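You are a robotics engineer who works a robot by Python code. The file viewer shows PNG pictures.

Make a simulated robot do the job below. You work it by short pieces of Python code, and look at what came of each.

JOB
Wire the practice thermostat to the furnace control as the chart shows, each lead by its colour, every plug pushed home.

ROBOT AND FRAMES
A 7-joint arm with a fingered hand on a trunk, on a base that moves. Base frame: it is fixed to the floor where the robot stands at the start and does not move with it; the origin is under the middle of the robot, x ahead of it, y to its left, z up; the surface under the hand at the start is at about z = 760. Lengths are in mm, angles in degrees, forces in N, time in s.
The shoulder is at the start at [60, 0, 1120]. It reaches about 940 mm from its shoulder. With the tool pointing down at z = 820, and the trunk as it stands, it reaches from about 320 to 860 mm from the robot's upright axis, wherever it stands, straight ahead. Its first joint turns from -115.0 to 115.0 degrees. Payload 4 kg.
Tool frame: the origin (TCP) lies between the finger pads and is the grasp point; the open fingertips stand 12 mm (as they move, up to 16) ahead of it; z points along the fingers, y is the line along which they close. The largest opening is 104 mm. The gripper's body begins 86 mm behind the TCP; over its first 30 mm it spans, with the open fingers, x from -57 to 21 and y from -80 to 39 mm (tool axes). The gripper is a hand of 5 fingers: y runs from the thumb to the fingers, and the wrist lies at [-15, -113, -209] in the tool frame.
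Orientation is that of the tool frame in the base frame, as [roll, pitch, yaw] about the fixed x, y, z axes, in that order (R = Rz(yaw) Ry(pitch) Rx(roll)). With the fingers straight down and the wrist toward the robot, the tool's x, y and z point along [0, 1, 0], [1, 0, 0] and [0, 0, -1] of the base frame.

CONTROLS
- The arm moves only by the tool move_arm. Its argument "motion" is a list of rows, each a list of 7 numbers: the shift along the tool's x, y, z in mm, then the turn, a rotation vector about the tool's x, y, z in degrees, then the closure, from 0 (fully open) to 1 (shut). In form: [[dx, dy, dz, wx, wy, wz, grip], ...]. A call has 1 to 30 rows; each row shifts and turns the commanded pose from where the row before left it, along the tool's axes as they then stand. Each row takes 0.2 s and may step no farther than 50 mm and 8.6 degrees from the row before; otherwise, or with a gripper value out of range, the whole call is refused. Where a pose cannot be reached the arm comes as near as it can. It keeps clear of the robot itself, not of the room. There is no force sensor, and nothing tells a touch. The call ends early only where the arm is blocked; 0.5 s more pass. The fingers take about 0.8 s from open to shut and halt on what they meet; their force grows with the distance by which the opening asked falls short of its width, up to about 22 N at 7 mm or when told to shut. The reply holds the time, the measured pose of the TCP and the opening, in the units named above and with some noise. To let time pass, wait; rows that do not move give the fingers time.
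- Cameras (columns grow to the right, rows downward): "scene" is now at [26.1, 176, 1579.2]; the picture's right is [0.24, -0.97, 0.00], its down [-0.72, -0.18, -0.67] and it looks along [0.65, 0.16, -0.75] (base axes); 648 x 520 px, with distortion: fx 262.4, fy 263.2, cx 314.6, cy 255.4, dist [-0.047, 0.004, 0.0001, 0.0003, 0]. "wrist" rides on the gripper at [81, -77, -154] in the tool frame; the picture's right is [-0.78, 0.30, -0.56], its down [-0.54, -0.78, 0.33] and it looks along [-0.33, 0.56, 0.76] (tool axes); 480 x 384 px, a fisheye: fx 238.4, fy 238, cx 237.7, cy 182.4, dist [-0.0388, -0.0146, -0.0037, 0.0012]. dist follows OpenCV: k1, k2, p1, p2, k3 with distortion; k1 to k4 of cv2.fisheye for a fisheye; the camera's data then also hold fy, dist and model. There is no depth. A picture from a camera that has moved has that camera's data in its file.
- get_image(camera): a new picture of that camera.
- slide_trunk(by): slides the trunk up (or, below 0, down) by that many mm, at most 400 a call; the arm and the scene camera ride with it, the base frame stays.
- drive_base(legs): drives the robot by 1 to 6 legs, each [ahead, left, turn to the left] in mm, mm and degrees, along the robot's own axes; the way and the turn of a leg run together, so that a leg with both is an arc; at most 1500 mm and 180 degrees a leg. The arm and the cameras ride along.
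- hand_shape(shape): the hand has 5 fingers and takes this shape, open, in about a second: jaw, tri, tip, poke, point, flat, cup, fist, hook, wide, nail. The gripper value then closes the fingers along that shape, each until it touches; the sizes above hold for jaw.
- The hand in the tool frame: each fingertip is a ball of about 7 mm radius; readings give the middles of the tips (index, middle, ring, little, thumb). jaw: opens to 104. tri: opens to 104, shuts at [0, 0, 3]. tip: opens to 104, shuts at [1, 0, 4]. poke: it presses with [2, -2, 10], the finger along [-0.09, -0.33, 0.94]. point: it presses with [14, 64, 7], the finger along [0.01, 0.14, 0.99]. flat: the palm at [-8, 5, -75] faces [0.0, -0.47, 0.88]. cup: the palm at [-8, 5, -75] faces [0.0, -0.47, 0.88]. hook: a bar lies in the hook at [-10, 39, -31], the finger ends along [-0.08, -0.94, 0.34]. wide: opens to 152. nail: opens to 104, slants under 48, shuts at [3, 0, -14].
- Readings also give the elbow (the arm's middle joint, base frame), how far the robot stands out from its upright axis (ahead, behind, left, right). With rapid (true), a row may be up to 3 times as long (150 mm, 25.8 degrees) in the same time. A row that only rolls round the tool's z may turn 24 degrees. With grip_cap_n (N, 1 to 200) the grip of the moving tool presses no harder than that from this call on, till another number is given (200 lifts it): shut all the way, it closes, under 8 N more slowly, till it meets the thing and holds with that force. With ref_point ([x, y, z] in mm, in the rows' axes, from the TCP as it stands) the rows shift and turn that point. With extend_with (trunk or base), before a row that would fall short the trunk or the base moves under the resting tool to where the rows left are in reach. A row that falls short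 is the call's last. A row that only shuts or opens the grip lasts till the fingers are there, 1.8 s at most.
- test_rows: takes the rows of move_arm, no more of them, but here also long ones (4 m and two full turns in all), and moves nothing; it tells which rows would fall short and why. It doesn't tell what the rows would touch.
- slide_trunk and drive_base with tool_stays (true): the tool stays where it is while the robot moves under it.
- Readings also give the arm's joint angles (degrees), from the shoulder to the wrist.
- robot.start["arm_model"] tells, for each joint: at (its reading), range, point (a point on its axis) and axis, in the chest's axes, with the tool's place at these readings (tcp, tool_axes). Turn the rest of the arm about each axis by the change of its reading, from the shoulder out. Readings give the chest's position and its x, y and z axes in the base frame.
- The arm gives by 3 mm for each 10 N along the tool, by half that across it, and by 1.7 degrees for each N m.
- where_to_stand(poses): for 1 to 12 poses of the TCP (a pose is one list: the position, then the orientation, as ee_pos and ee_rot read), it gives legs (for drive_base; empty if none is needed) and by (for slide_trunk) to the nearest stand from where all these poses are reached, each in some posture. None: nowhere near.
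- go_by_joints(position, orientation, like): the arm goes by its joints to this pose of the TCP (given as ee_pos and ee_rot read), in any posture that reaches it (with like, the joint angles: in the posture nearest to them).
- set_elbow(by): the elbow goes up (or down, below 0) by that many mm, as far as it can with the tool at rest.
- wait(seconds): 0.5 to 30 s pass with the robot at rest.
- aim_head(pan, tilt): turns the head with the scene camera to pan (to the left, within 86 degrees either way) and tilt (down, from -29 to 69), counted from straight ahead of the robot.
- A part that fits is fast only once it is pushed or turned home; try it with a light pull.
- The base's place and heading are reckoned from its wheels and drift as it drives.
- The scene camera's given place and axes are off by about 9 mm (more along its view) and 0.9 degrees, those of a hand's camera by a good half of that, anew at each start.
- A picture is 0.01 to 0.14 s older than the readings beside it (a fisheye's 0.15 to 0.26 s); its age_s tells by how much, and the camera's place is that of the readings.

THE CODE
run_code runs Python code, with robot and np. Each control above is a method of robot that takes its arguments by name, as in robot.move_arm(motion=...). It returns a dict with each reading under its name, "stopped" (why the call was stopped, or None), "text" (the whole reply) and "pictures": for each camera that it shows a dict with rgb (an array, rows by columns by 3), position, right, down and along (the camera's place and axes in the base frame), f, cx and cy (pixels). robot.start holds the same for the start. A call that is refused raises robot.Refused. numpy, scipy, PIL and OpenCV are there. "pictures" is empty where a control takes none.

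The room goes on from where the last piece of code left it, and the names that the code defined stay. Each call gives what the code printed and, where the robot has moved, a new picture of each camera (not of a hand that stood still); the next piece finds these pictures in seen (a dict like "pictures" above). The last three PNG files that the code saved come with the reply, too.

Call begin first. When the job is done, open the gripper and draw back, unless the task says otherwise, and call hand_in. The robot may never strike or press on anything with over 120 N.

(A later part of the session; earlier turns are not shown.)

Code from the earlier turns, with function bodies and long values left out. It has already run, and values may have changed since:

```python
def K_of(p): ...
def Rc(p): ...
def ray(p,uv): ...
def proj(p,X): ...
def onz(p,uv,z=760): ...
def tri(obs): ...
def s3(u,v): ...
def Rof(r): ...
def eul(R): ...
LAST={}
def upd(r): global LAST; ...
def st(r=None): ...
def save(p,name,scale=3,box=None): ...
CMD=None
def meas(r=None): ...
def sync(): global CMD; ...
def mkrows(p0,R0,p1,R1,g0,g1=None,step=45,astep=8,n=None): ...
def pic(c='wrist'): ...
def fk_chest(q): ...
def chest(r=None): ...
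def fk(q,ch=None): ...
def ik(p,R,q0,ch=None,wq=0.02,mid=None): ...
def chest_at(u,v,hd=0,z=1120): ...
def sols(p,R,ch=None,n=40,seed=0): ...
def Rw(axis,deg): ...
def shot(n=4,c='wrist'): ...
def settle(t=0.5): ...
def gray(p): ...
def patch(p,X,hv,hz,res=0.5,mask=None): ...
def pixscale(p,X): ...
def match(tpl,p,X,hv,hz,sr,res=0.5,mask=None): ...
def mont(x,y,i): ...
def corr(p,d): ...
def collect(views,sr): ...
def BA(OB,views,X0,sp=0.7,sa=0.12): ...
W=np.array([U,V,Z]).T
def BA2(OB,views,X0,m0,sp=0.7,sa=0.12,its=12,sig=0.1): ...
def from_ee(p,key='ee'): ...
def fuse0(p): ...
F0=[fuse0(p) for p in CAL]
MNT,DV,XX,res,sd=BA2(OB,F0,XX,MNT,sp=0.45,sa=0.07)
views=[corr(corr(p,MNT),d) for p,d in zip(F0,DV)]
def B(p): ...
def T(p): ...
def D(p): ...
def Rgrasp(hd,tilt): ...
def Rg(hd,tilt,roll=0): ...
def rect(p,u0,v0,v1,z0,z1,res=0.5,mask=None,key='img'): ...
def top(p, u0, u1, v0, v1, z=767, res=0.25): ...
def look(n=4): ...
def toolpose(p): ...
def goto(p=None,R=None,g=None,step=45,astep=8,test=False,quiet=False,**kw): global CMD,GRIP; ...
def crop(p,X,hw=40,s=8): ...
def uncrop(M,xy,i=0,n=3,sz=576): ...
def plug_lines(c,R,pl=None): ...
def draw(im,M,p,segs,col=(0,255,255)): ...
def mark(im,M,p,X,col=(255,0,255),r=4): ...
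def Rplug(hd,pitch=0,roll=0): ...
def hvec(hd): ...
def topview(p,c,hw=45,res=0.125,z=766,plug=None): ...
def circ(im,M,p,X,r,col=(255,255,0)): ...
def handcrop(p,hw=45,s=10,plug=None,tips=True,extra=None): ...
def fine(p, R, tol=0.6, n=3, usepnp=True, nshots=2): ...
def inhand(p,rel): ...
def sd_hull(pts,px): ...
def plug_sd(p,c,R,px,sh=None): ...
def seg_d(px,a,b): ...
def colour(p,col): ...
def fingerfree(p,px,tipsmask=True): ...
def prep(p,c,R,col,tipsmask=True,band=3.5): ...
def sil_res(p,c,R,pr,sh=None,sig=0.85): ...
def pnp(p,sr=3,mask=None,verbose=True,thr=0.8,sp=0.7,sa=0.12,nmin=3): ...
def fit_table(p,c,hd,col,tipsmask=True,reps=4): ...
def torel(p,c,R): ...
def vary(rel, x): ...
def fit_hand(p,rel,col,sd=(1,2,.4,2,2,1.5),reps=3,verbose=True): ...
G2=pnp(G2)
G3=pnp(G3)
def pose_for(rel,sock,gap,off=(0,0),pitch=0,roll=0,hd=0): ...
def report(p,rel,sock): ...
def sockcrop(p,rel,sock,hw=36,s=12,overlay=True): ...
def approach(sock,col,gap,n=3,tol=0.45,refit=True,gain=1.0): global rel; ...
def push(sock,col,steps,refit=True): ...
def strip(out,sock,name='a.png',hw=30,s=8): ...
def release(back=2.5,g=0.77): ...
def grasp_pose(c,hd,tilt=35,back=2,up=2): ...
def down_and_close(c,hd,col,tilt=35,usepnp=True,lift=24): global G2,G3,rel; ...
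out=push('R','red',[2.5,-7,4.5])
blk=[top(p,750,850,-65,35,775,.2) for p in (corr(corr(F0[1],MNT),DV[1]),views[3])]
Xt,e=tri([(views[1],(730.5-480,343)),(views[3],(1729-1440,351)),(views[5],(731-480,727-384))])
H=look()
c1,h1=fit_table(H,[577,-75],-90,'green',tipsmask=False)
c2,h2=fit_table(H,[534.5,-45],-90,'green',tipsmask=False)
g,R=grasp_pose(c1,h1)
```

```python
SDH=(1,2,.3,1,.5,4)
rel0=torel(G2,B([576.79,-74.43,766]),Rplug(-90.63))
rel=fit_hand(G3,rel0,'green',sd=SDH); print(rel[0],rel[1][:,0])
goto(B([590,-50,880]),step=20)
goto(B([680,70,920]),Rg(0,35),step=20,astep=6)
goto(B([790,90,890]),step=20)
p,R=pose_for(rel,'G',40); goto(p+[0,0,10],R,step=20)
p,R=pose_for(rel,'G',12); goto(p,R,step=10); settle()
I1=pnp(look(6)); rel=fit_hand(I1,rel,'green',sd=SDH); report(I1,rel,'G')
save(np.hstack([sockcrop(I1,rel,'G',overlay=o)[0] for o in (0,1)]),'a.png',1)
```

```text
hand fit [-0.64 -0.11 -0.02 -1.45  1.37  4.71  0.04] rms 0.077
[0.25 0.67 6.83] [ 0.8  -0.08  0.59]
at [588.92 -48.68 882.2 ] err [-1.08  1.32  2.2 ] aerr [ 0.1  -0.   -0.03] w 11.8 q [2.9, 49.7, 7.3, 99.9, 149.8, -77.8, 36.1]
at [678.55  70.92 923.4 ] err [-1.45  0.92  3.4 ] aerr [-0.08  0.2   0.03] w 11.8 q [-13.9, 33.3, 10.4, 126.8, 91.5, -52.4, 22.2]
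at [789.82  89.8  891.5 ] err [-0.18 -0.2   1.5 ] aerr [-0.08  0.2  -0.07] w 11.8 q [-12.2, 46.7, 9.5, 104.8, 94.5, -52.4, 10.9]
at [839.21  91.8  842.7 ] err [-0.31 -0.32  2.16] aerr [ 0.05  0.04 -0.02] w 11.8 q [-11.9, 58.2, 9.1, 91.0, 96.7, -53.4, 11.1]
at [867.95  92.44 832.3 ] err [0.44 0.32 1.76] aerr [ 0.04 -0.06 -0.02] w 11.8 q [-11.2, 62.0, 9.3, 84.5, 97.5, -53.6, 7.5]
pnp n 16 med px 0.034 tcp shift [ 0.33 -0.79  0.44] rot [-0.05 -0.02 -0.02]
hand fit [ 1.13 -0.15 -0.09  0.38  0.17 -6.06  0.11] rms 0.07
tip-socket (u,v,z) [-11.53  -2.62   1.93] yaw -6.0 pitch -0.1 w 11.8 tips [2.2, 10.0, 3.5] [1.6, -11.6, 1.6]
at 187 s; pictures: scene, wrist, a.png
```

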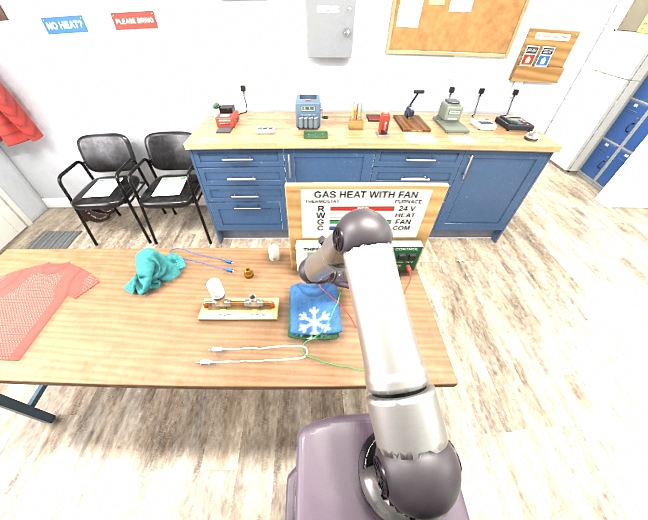

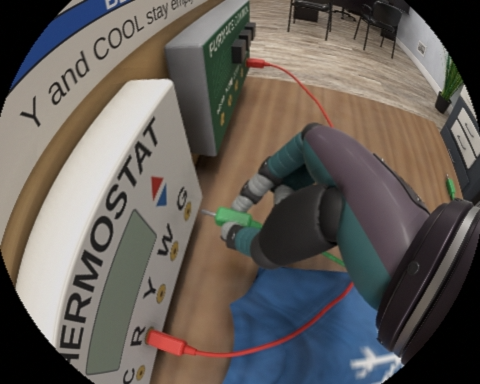

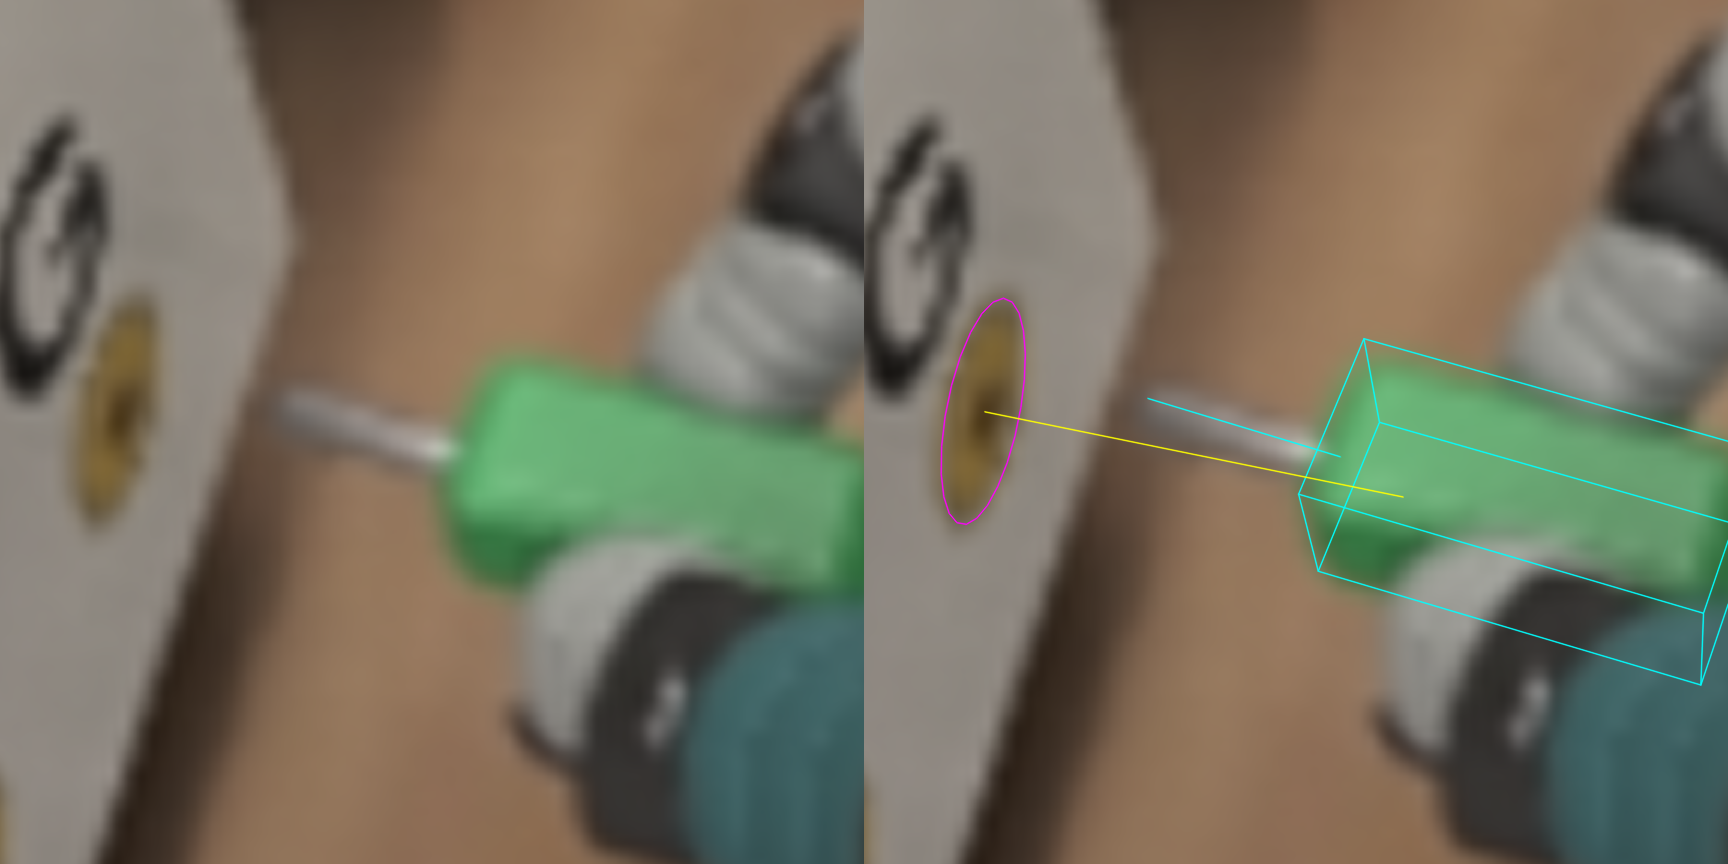

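```python
def square(sock,gap,q):
    # keep the present lag between command and tool
    p,R=pose_for(rel,sock,gap); lag=CMD[0]-toolpose(q)[0]; goto(p+lag,R,step=8,quiet=True)
square('G',10,I1)
BIAS=np.array([0,0.4,0])
def approach(sock,col,gap,n=3,tol=0.45,gain=0.8):
    for i in range(n+1):
        settle(); q=pnp(look(4),verbose=False)
        r2=fit_hand(q,rel,col,sd=(.5,1,.2,1,.4,3),verbose=False)
        print('n',q.get('npnp'),end=' '); t=report(q,r2,sock)+BIAS
        e=np.array([-gap,0,0])-t
        if (np.abs(e[1:]).max()<tol and abs(e[0])<1.2) or i==n: return q,r2
        goto(CMD[0]+D(e*np.array([1,gain,gain])),step=5,quiet=True)
def push(sock,col,steps,refit=True):
    out=[]
    for s in steps:
        s=np.array([s,0,0]) if np.isscalar(s) else np.array(s)
        goto(CMD[0]+D(s),step=3,quiet=True); settle(); q=pnp(look(4),verbose=False)
        r2=fit_hand(q,rel,col,sd=(2,2,.4,1,1,3),verbose=False) if refit else rel
        print('lag',((CMD[0]-toolpose(q)[0])@W).round(1),'slip',(rel[1].T@(r2[0]-rel[0])).round(1),end=' '); report(q,r2,sock); out.append((q,r2))
    return out
q,r2=approach('G','green',3); rel=r2
out=[(q,r2)]+push('G','green',[3,3,3]); strip(out,'G')
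```

```text
n 20 tip-socket (u,v,z) [-10.32  -0.28  -0.38] yaw -0.7 pitch -0.3 w 11.8 tips [2.2, 10.0, 3.5] [2.0, -12.6, 2.4]
n 18 tip-socket (u,v,z) [-4.08 -0.52  0.1 ] yaw -1.0 pitch -0.3 w 11.8 tips [2.2, 10.0, 3.5] [1.9, -13.4, 2.9]
lag [ 1.  -0.2 -2.1] slip [-0.5  0.3 -0.1] tip-socket (u,v,z) [-0.66 -0.81  0.02] yaw -2.0 pitch -0.5 w 13.0 tips [1.2, 10.2, 2.6] [1.9, -13.4, 2.9]
lag [ 1.1  0.1 -1.3] slip [-0.7  0.2 -0. ] tip-socket (u,v,z) [ 2.09 -1.19 -0.79] yaw -2.0 pitch -0.5 w 13.1 tips [1.2, 10.2, 2.6] [1.9, -13.4, 2.9]
lag [ 2.   0.3 -1.4] slip [-1.1 -0.1 -0.1] tip-socket (u,v,z) [ 3.81 -1.11 -0.92] yaw -0.8 pitch -0.8 w 11.2 tips [1.2, 10.2, 2.6] [1.6, -12.1, 1.3]
at 193 s; pictures: scene, wrist, a.png
```

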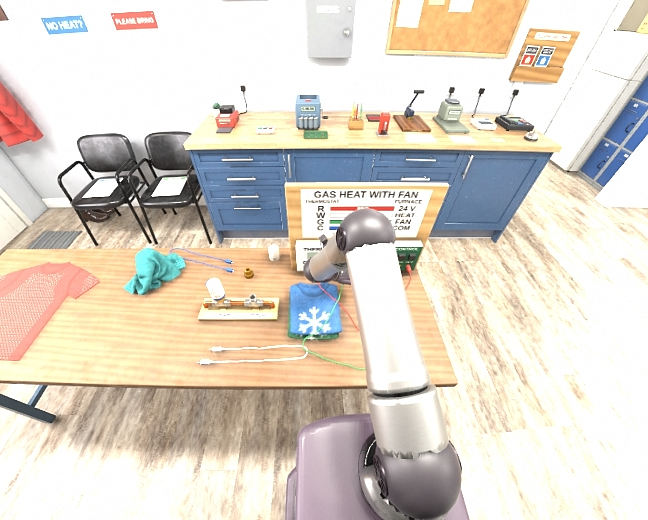

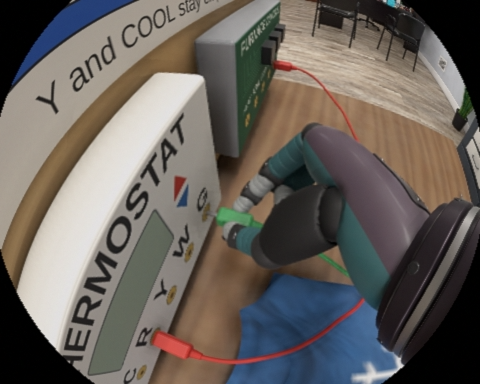

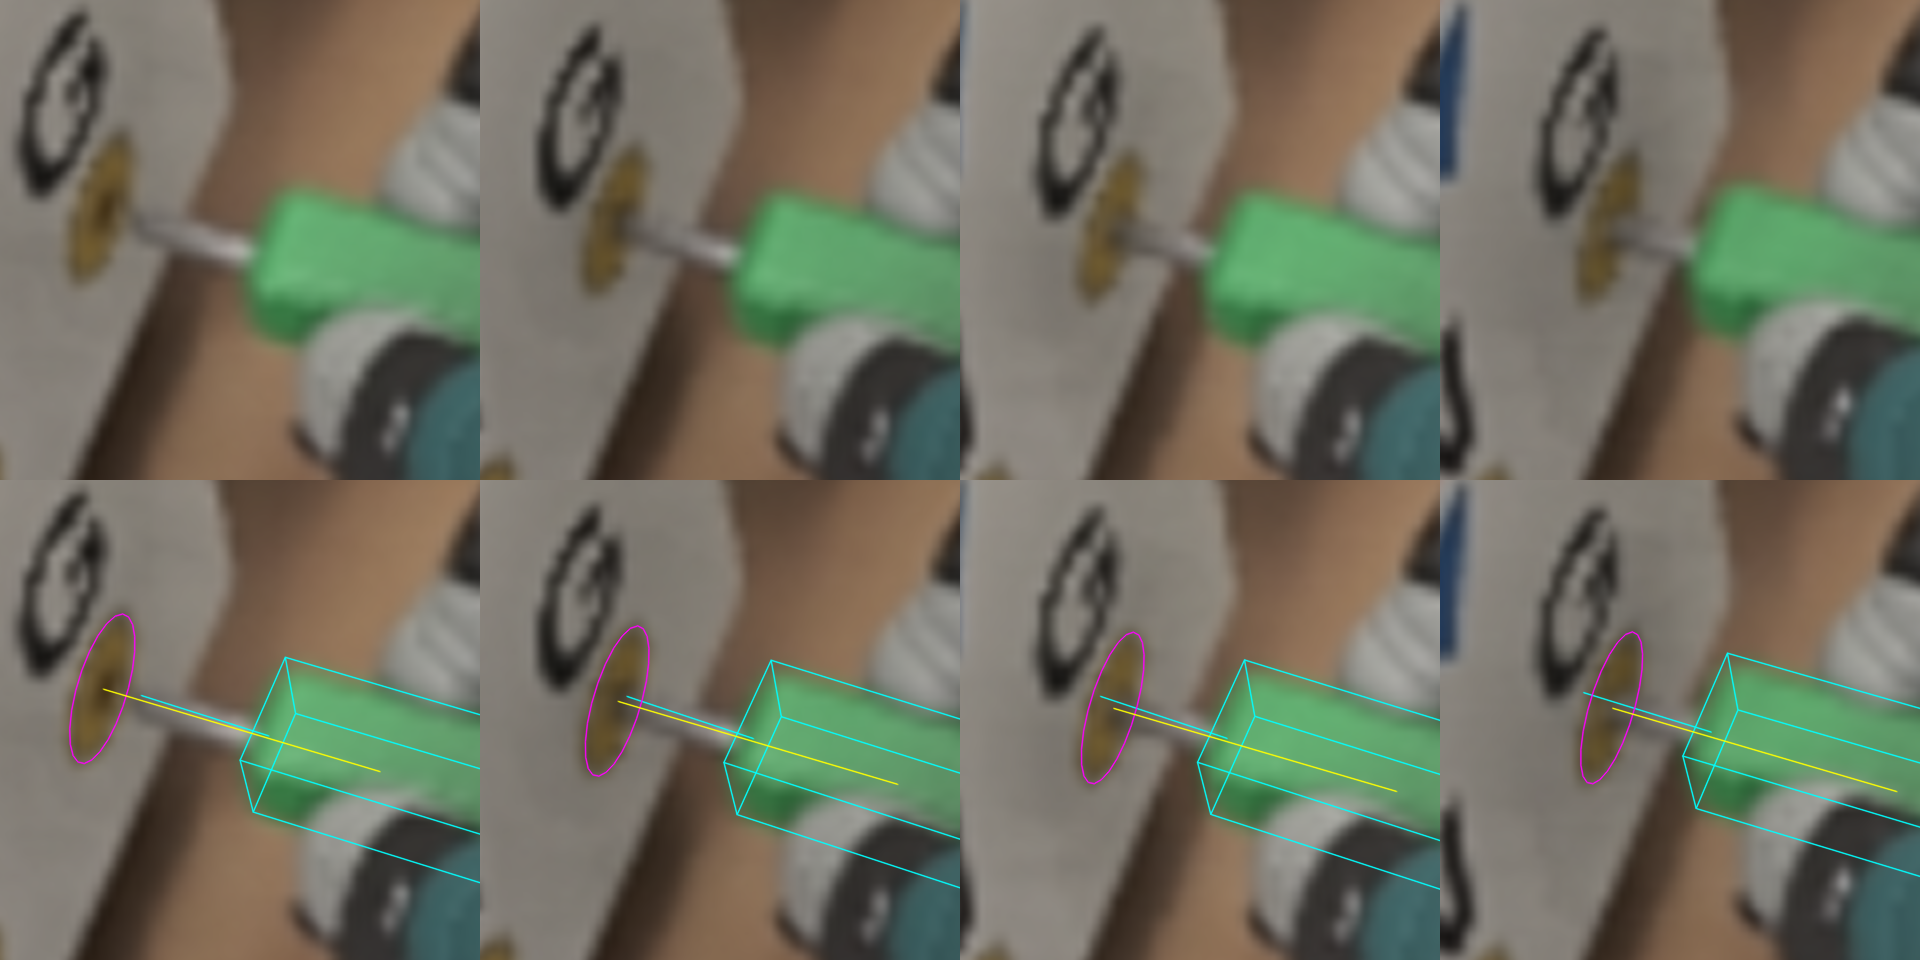

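```python
out=push('G','green',[[3,0,.4],3,3,3]); strip(out,'G')
```

```text
lag [ 1.7  0.  -1.4] slip [-1.4 -0.1  0. ] tip-socket (u,v,z) [ 6.76 -0.75 -0.26] yaw -0.5 pitch -0.6 w 10.5 tips [1.2, 10.2, 2.6] [1.6, -12.1, 1.3]
lag [ 3.4  0.3 -1.5] slip [-1.7 -0.1 -0.1] tip-socket (u,v,z) [ 7.85 -0.78 -0.62] yaw -0.0 pitch -1.2 w 10.6 tips [1.2, 10.2, 2.6] [1.6, -12.1, 1.3]
at [889.94  90.83 830.6 ] err [-4.18 -0.38  1.37] aerr [ 0.17  0.54 -0.16] w 10.6 q [-9.8, 63.0, 8.7, 82.4, 93.8, -49.3, 3.9]
lag [ 4.6  0.1 -1.2] slip [-2.2 -0.2  0.1] tip-socket (u,v,z) [ 9.16 -0.73 -0.52] yaw -0.1 pitch -0.7 w 10.6 tips [1.2, 10.2, 2.6] [0.2, -10.7, 2.7]
lag [ 4.1  0.1 -0.8] slip [-2.  -0.4 -0. ] tip-socket (u,v,z) [12.82 -1.04 -0.95] yaw -0.5 pitch -0.6 w 10.6 tips [1.2, 10.2, 2.6] [0.2, -10.7, 2.7]
at 197 s; pictures: scene, wrist, a.png
```

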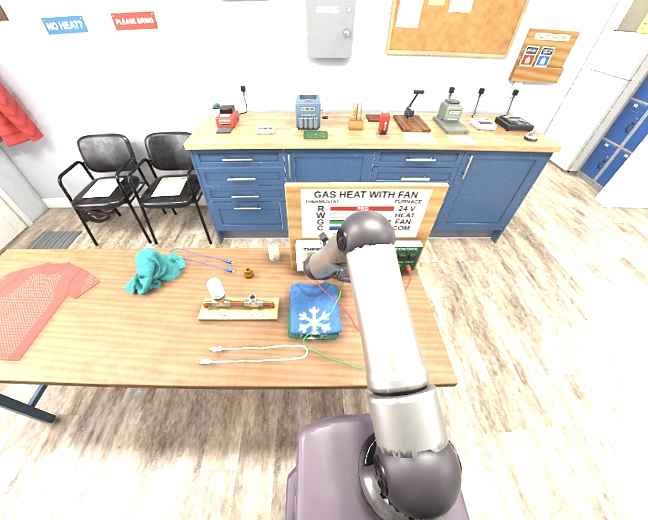

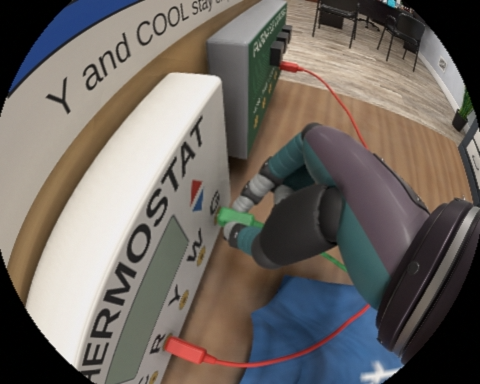

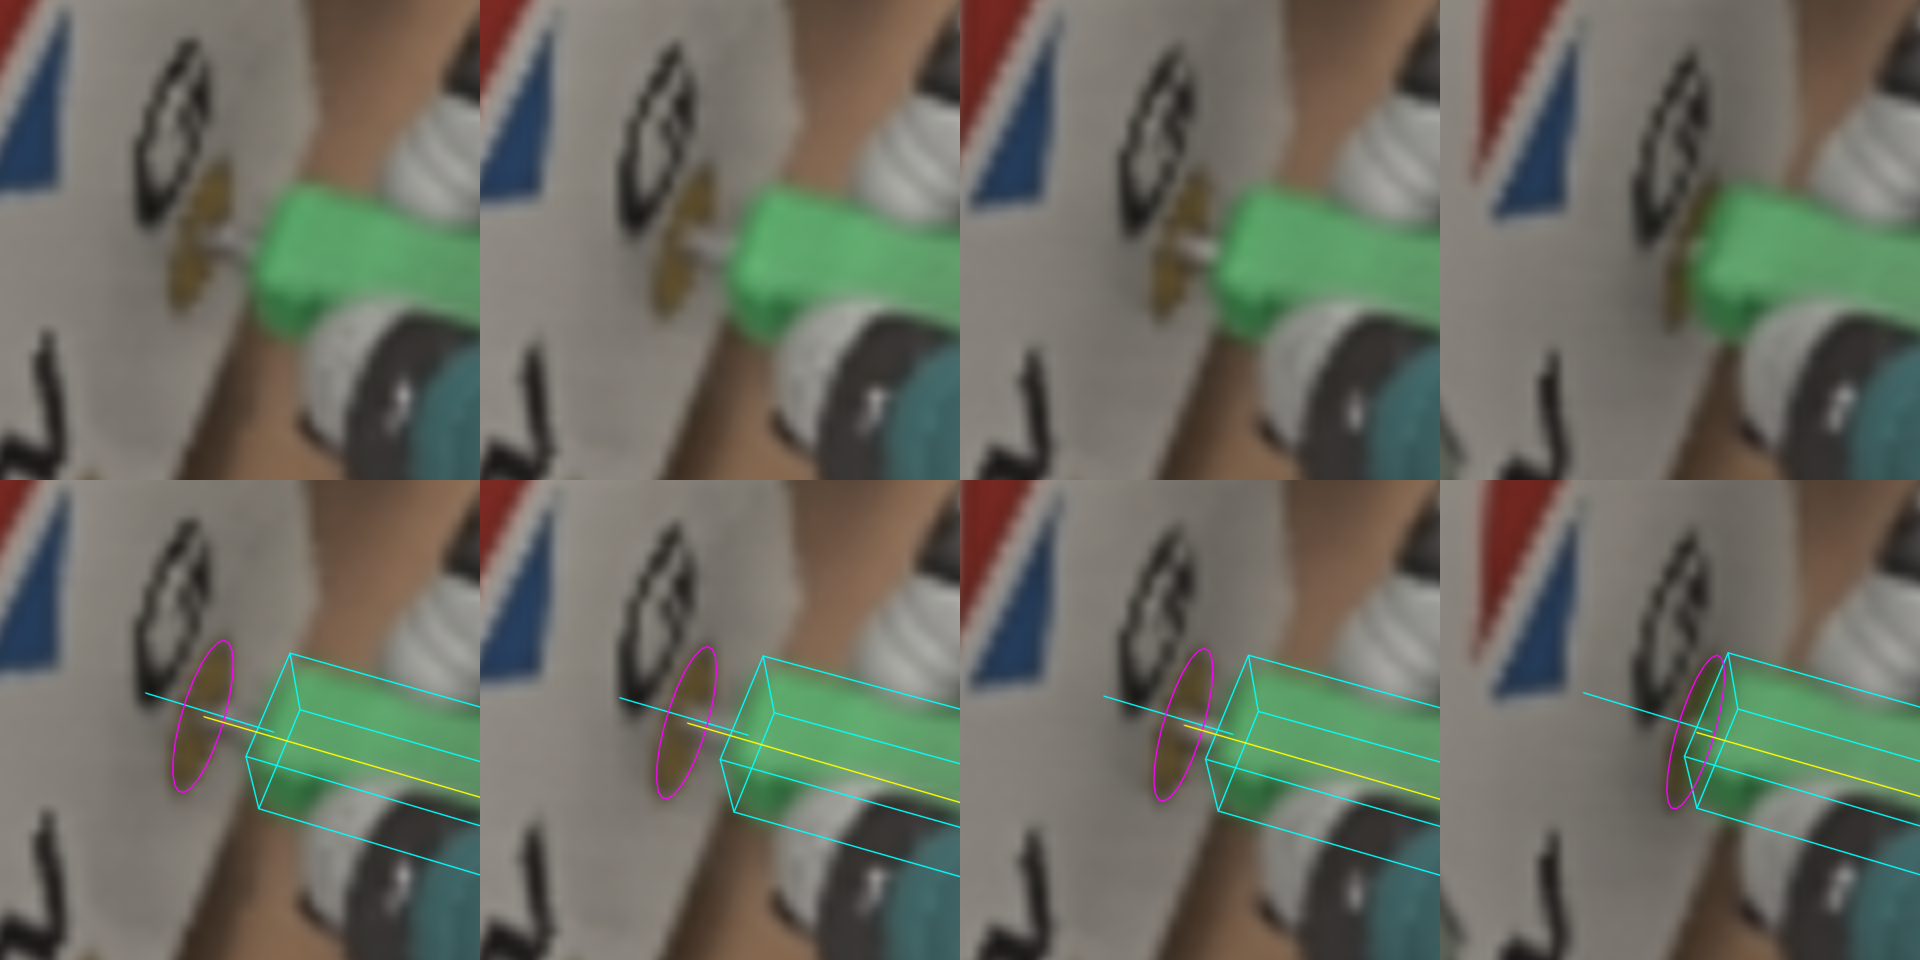

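```python
out=push('G','green',[2,2,-9,5]); strip(out,'G')
```

```text
at [894.92  91.92 829.5 ] err [-4.2   0.71  0.27] aerr [ 0.25  0.44 -0.2 ] w 10.6 q [-9.6, 63.6, 8.8, 81.3, 94.1, -49.3, 3.1]
lag [ 4.9  0.1 -0.3] slip [-2.  -0.3 -0. ] tip-socket (u,v,z) [13.99 -1.24 -1.3 ] yaw -1.0 pitch -0.5 w 10.6 tips [1.2, 10.2, 2.6] [1.4, -11.9, 1.9]
at [895.26  92.03 829.6 ] err [-5.86  0.82  0.37] aerr [ 0.33  0.44 -0.24] w 10.6 q [-9.6, 63.6, 8.9, 81.1, 94.3, -49.4, 2.8]
lag [ 6.6 -0.1 -0.5] slip [-2.3 -0.4 -0. ] tip-socket (u,v,z) [13.98 -1.05 -1.23] yaw -0.9 pitch -0.6 w 10.7 tips [1.2, 10.2, 2.6] [0.9, -11.2, 2.4]
lag [-0.4 -0.3 -0.7] slip [-0.4 -0.1 -0. ] tip-socket (u,v,z) [13.9  -1.22 -0.97] yaw -2.2 pitch -0.4 w 10.5 tips [1.2, 10.2, 2.6] [1.9, -11.9, 1.9]
lag [ 3.6 -0.2 -0.8] slip [-1.4 -0.1  0.1] tip-socket (u,v,z) [13.94 -0.97 -0.69] yaw -1.5 pitch -0.3 w 10.5 tips [1.2, 10.2, 2.6] [1.9, -11.9, 1.9]
at 202 s; pictures: scene, wrist, a.png
```

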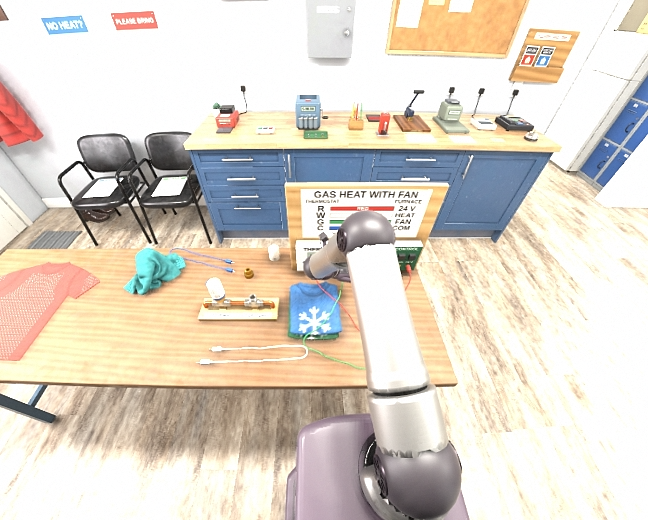

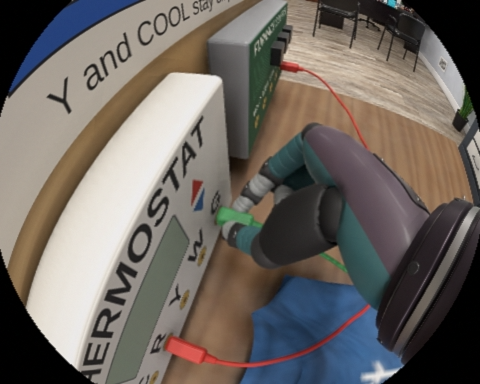

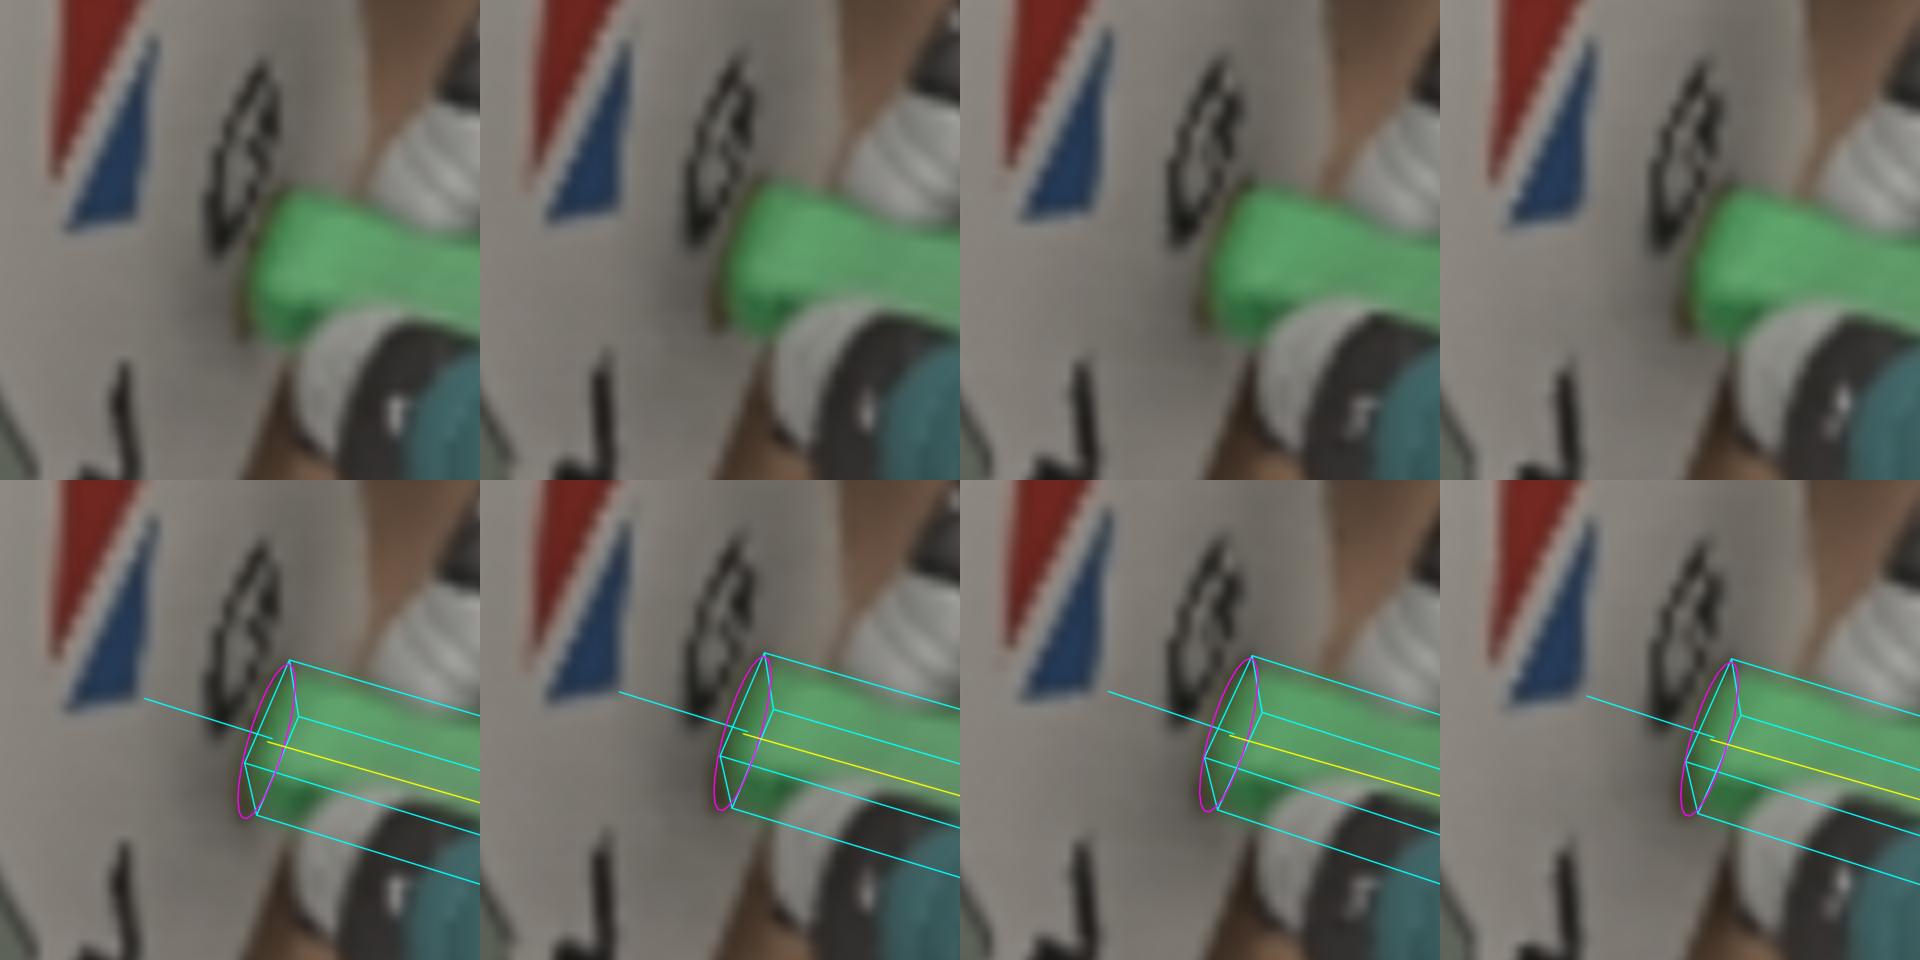

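```python
release(back=3.5)
goto(B([760,70,930]),Rg(0,35),g=0.7); 
goto(B([650,20,950]),Rg(-45,35))
goto(B([560,20,860]),Rg(-90,35)); settle(); H=look(); save(H,'a.png',3)
c2,h2=fit_table(H,c2,h2,'green',tipsmask=False); save(topview(H,c2,plug=(c2,h2))[0],'b.png',1)
```

```text
w 27.2
at [758.82  69.33 930.6 ] err [-1.18 -0.67  0.6 ] aerr [-0.   -0.1  -0.01] w 33.4 q [-10.7, 37.8, 9.3, 112.8, 95.1, -51.1, 10.0]
at [651.43  21.41 951.2 ] err [1.43 1.41 1.2 ] aerr [ 0.24 -0.1  -0.14] w 33.5 q [-10.4, 36.0, 11.4, 110.4, 129.4, -73.4, 21.2]
at [560.99  21.19 862.  ] err [0.99 1.19 2.  ] aerr [-0.2  -0.08  0.15] w 33.5 q [-3.6, 51.9, 11.5, 103.4, 152.9, -75.6, 45.7]
table fit [534.96 -43.5  -91.01  -0.14] rms 0.057
at 212 s; pictures: scene, wrist, a.png, b.png
```

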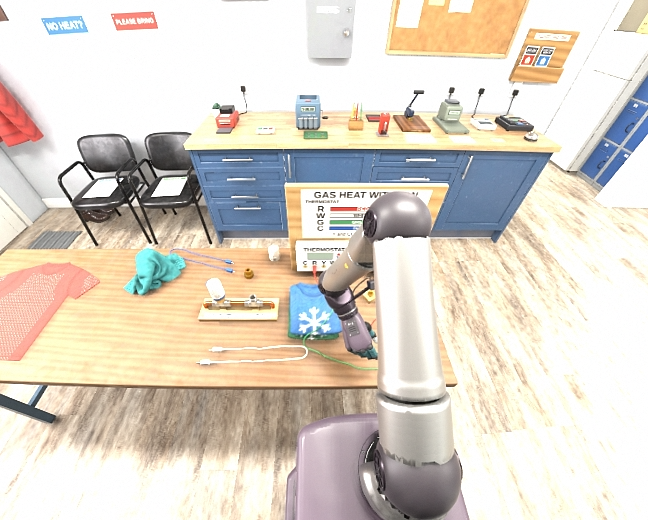

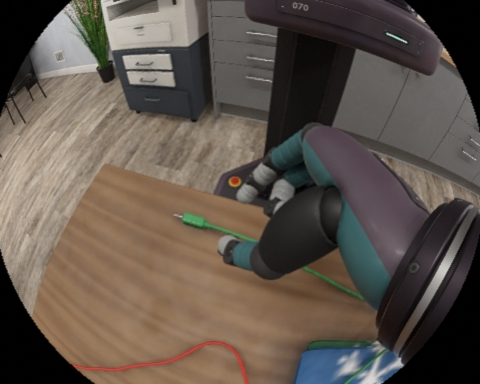

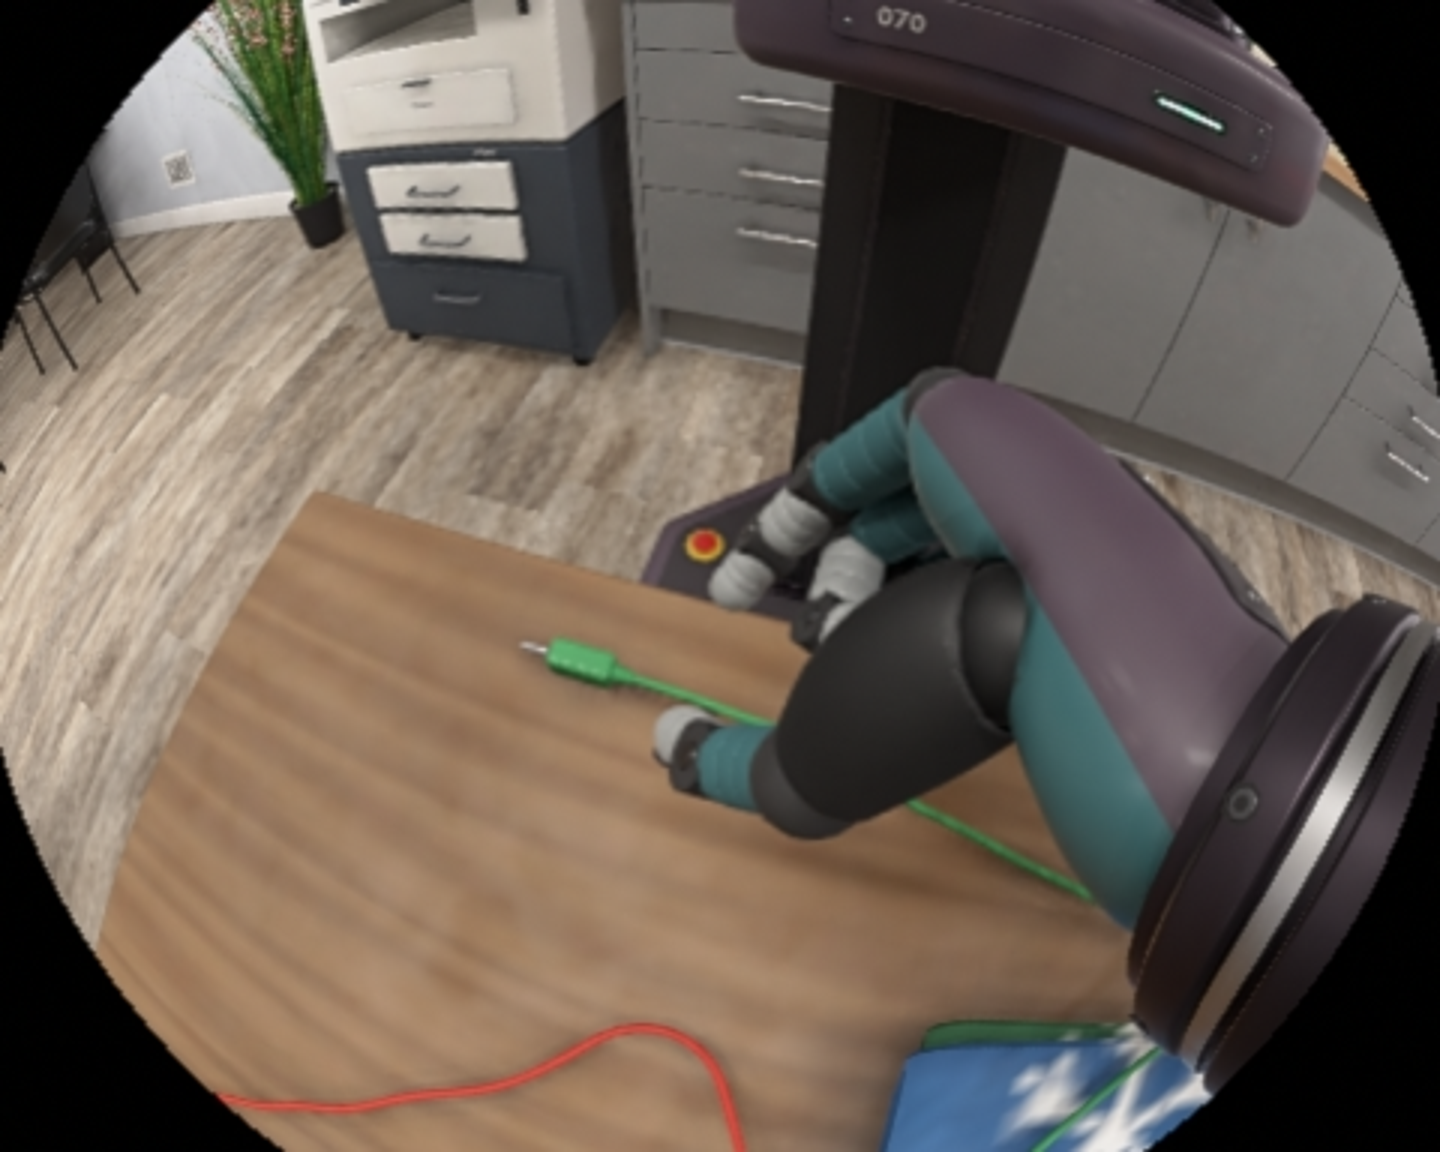

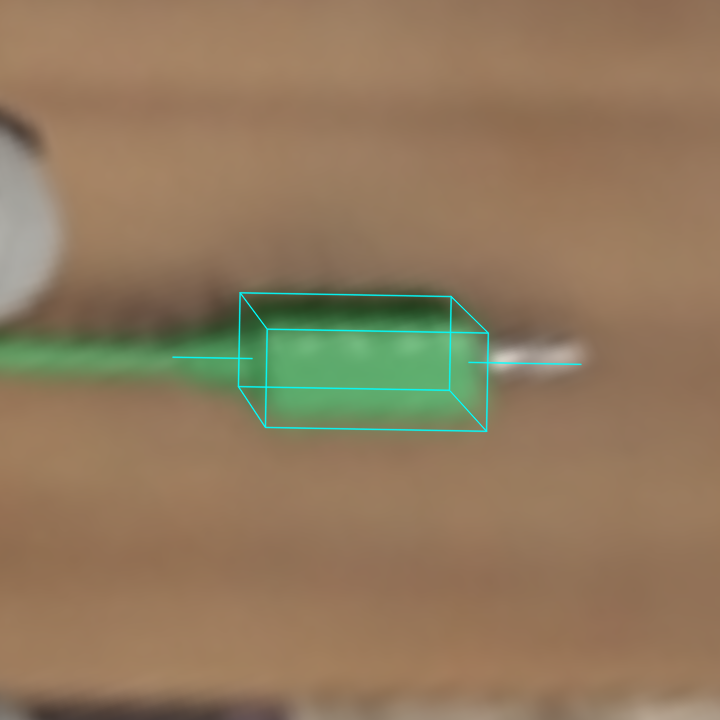

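```python
def down_and_close(c,hd,col,tilt=35,usepnp=True,lift=24):
    global rel,G2,G3,rel0
    g,R=grasp_pose(c,hd,tilt)
    goto(g+[0,0,10],R,step=6,quiet=True); settle(); q=look(3)
    if usepnp: q=pnp(q,verbose=False)
    c,hd2=fit_table(q,c,hd,col); hd=(hd+hd2)/2
    g,R=grasp_pose(c,hd,tilt); e=g+[0,0,10]-toolpose(q)[0]; print('corr',e@W)
    e[2]=np.clip(e[2],-2,1)
    goto(CMD[0]+e+[0,0,-10.8],R,step=4,quiet=True); settle(); q=look(1); print('down',(toolpose(q)[0]-g)@W)
    goto(g=0.86,grip_cap_n=6,quiet=True); goto(g=1.0,grip_cap_n=6,quiet=True); settle()
    goto(g=1.0,grip_cap_n=200,quiet=True); settle(1); G2=look(6); print(LAST['fingertips'][0],LAST['fingertips'][4],LAST['width'])
    goto(CMD[0]+[0,0,lift],step=8,quiet=True); settle(); G3=look(6)
    if usepnp: G2=pnp(G2); G3=pnp(G3)
    c,hd=fit_table(G2,c,hd,col); rel0=torel(G2,B(c),Rplug(hd)); print(rel0[0],rel0[1][:,0])
    rel=fit_hand(G3,rel0,col,sd=SDH); print(rel[0],rel[1][:,0],LAST['fingertips'][0],LAST['fingertips'][4],LAST['width'])
    save(np.hstack([handcrop(G2,40,10,plug=inhand(G2,rel0))[0],handcrop(G3,40,10,plug=inhand(G3,rel))[0]]),'a.png',1)
g,R=grasp_pose(c2,h2); goto(g+[0,0,35],R,g=0.72)
down_and_close(c2,h2,'green',usepnp=False)
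if 8<LAST['width']<14:
    goto(B([570,-90,850]),step=15)
    goto(B([650,-200,860]),Rg(-55,35),step=15)
    goto(B([745,-200,885]),Rg(-25,35),step=15); settle(); q=look(); save(q,'b.png',2)
```

```text
at [534.83 -37.1  806.  ] err [0.1  2.38 0.13] aerr [0.1  0.08 0.14] w 30.9 q [4.1, 58.4, 10.4, 106.7, 144.8, -66.6, 47.2]
table fit [534.25 -44.12 -90.92  -0.02] rms 0.077
corr [ 0.7  -0.15 -2.02]
at [534.6  -38.28 772.  ] err [-0.83  1.35  3.93] aerr [-0.1   0.    0.15] w 29.0 q [3.6, 64.1, 9.5, 103.8, 143.5, -64.1, 48.8]
down [0.4  2.17 0.76]
[1.3, 9.9, 2.7] [2.5, -11.9, 1.9] 13.1
table fit [534.02 -44.55 -91.67  -0.02] rms 0.085
[1.62 1.02 7.05] [0.82 0.01 0.57]
hand fit [-0.23  0.6  -0.08 -0.99  2.62  3.97  0.  ] rms 0.088
[1.4  0.42 6.98] [ 0.79 -0.05  0.61] [1.9, 10.8, 2.6] [0.5, -13.0, 2.0] 12.4
at [566.51 -88.81 851.5 ] err [-3.49  1.19  1.5 ] aerr [0.2  0.08 0.2 ] w 12.5 q [10.0, 53.1, 9.2, 102.9, 143.0, -72.6, 38.2]
at [ 649.5  -200.76  860.8 ] err [-0.5  -0.76  0.8 ] aerr [ 0.18 -0.08  0.  ] w 12.5 q [14.1, 50.5, 2.7, 104.9, 112.7, -57.1, 20.0]
at [ 742.23 -199.42  884.7 ] err [-2.77  0.58 -0.3 ] aerr [ 0.18 -0.19 -0.04] w 12.7 q [14.2, 47.3, 0.6, 104.6, 90.9, -43.0, 11.1]
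at 229 s; pictures: scene, wrist, a.png, b.png
```

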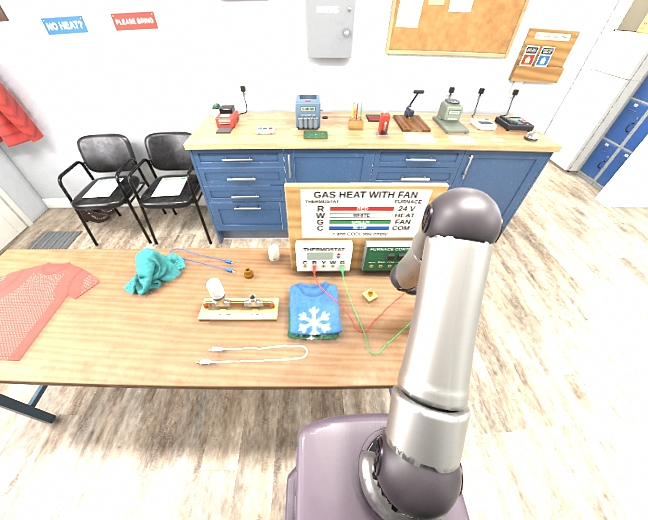

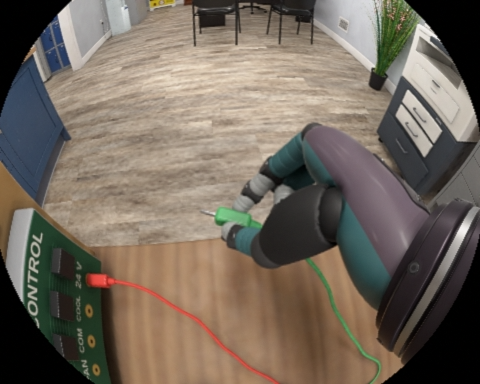

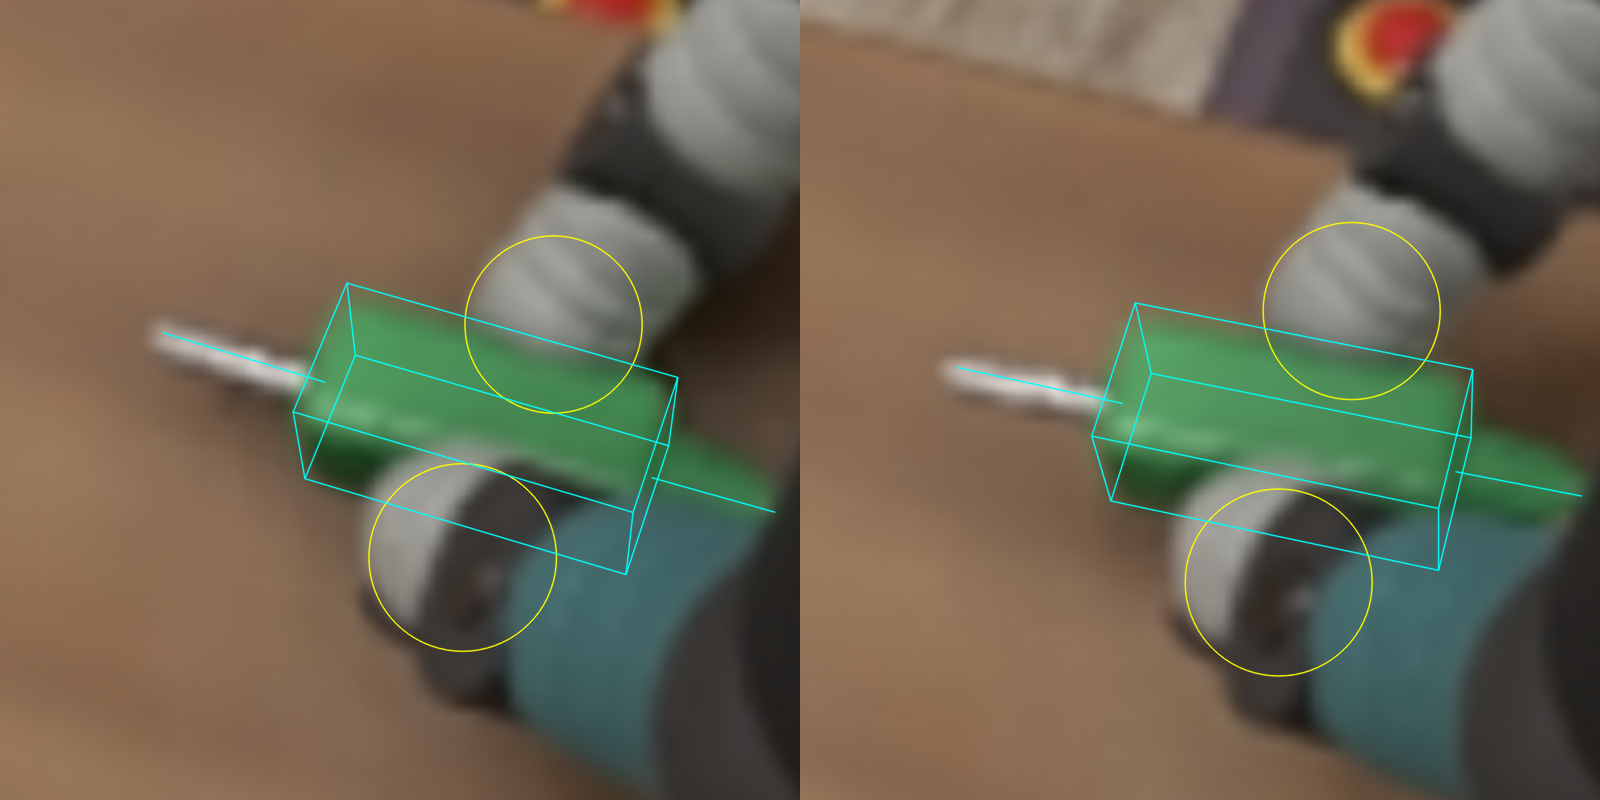

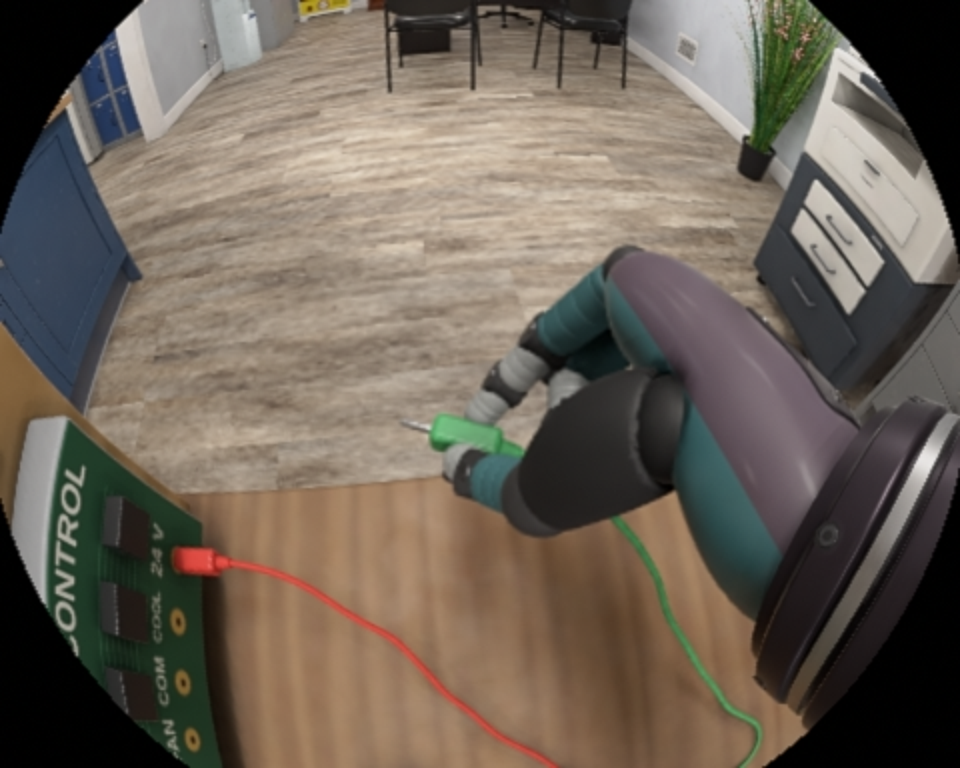

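```python
goto(B([820,-110,880]),Rg(0,35),step=15); settle(); q=look(); rel=fit_hand(q,rel,'green',sd=SDH)
p,R=pose_for(rel,'FAN',25); goto(p+D([0,-10,15]),R,step=15)
p,R=pose_for(rel,'FAN',12); goto(p,R,step=8); settle()
I1=pnp(look(6)); rel=fit_hand(I1,rel,'green',sd=SDH); report(I1,rel,'FAN')
save(np.hstack([sockcrop(I1,rel,'FAN',overlay=o)[0] for o in (0,1)]),'a.png',1)
```

```text
at [ 819.26 -109.11  880.6 ] err [-0.74  0.89  0.6 ] aerr [ 0.    0.2  -0.31] w 13.4 q [9.2, 48.7, 2.4, 102.8, 73.6, -35.5, 11.2]
hand fit [ 0.79 -0.39 -0.03  0.56  0.01 -8.37  0.1 ] rms 0.066
at [853.09 -68.24 845.2 ] err [0.28 2.17 0.35] aerr [0.16 0.17 0.12] w 11.6 q [7.1, 55.6, 4.1, 98.2, 64.7, -36.3, 18.8]
at [865.97 -57.53 832.6 ] err [0.16 2.88 2.75] aerr [0.31 0.28 0.24] w 11.6 q [5.8, 58.6, 4.4, 94.6, 66.7, -36.8, 17.4]
pnp n 14 med px 0.039 tcp shift [-0.17 -0.78 -0.24] rot [0.1  0.04 0.03]
hand fit [-0.18  0.21 -0.04  0.06  0.07  1.45  0.09] rms 0.063
tip-socket (u,v,z) [-12.3    2.84   1.66] yaw 1.6 pitch -0.3 w 11.6 tips [0.8, 11.3, 3.4] [2.0, -11.8, 3.6]
at 235 s; pictures: scene, wrist, a.png
```

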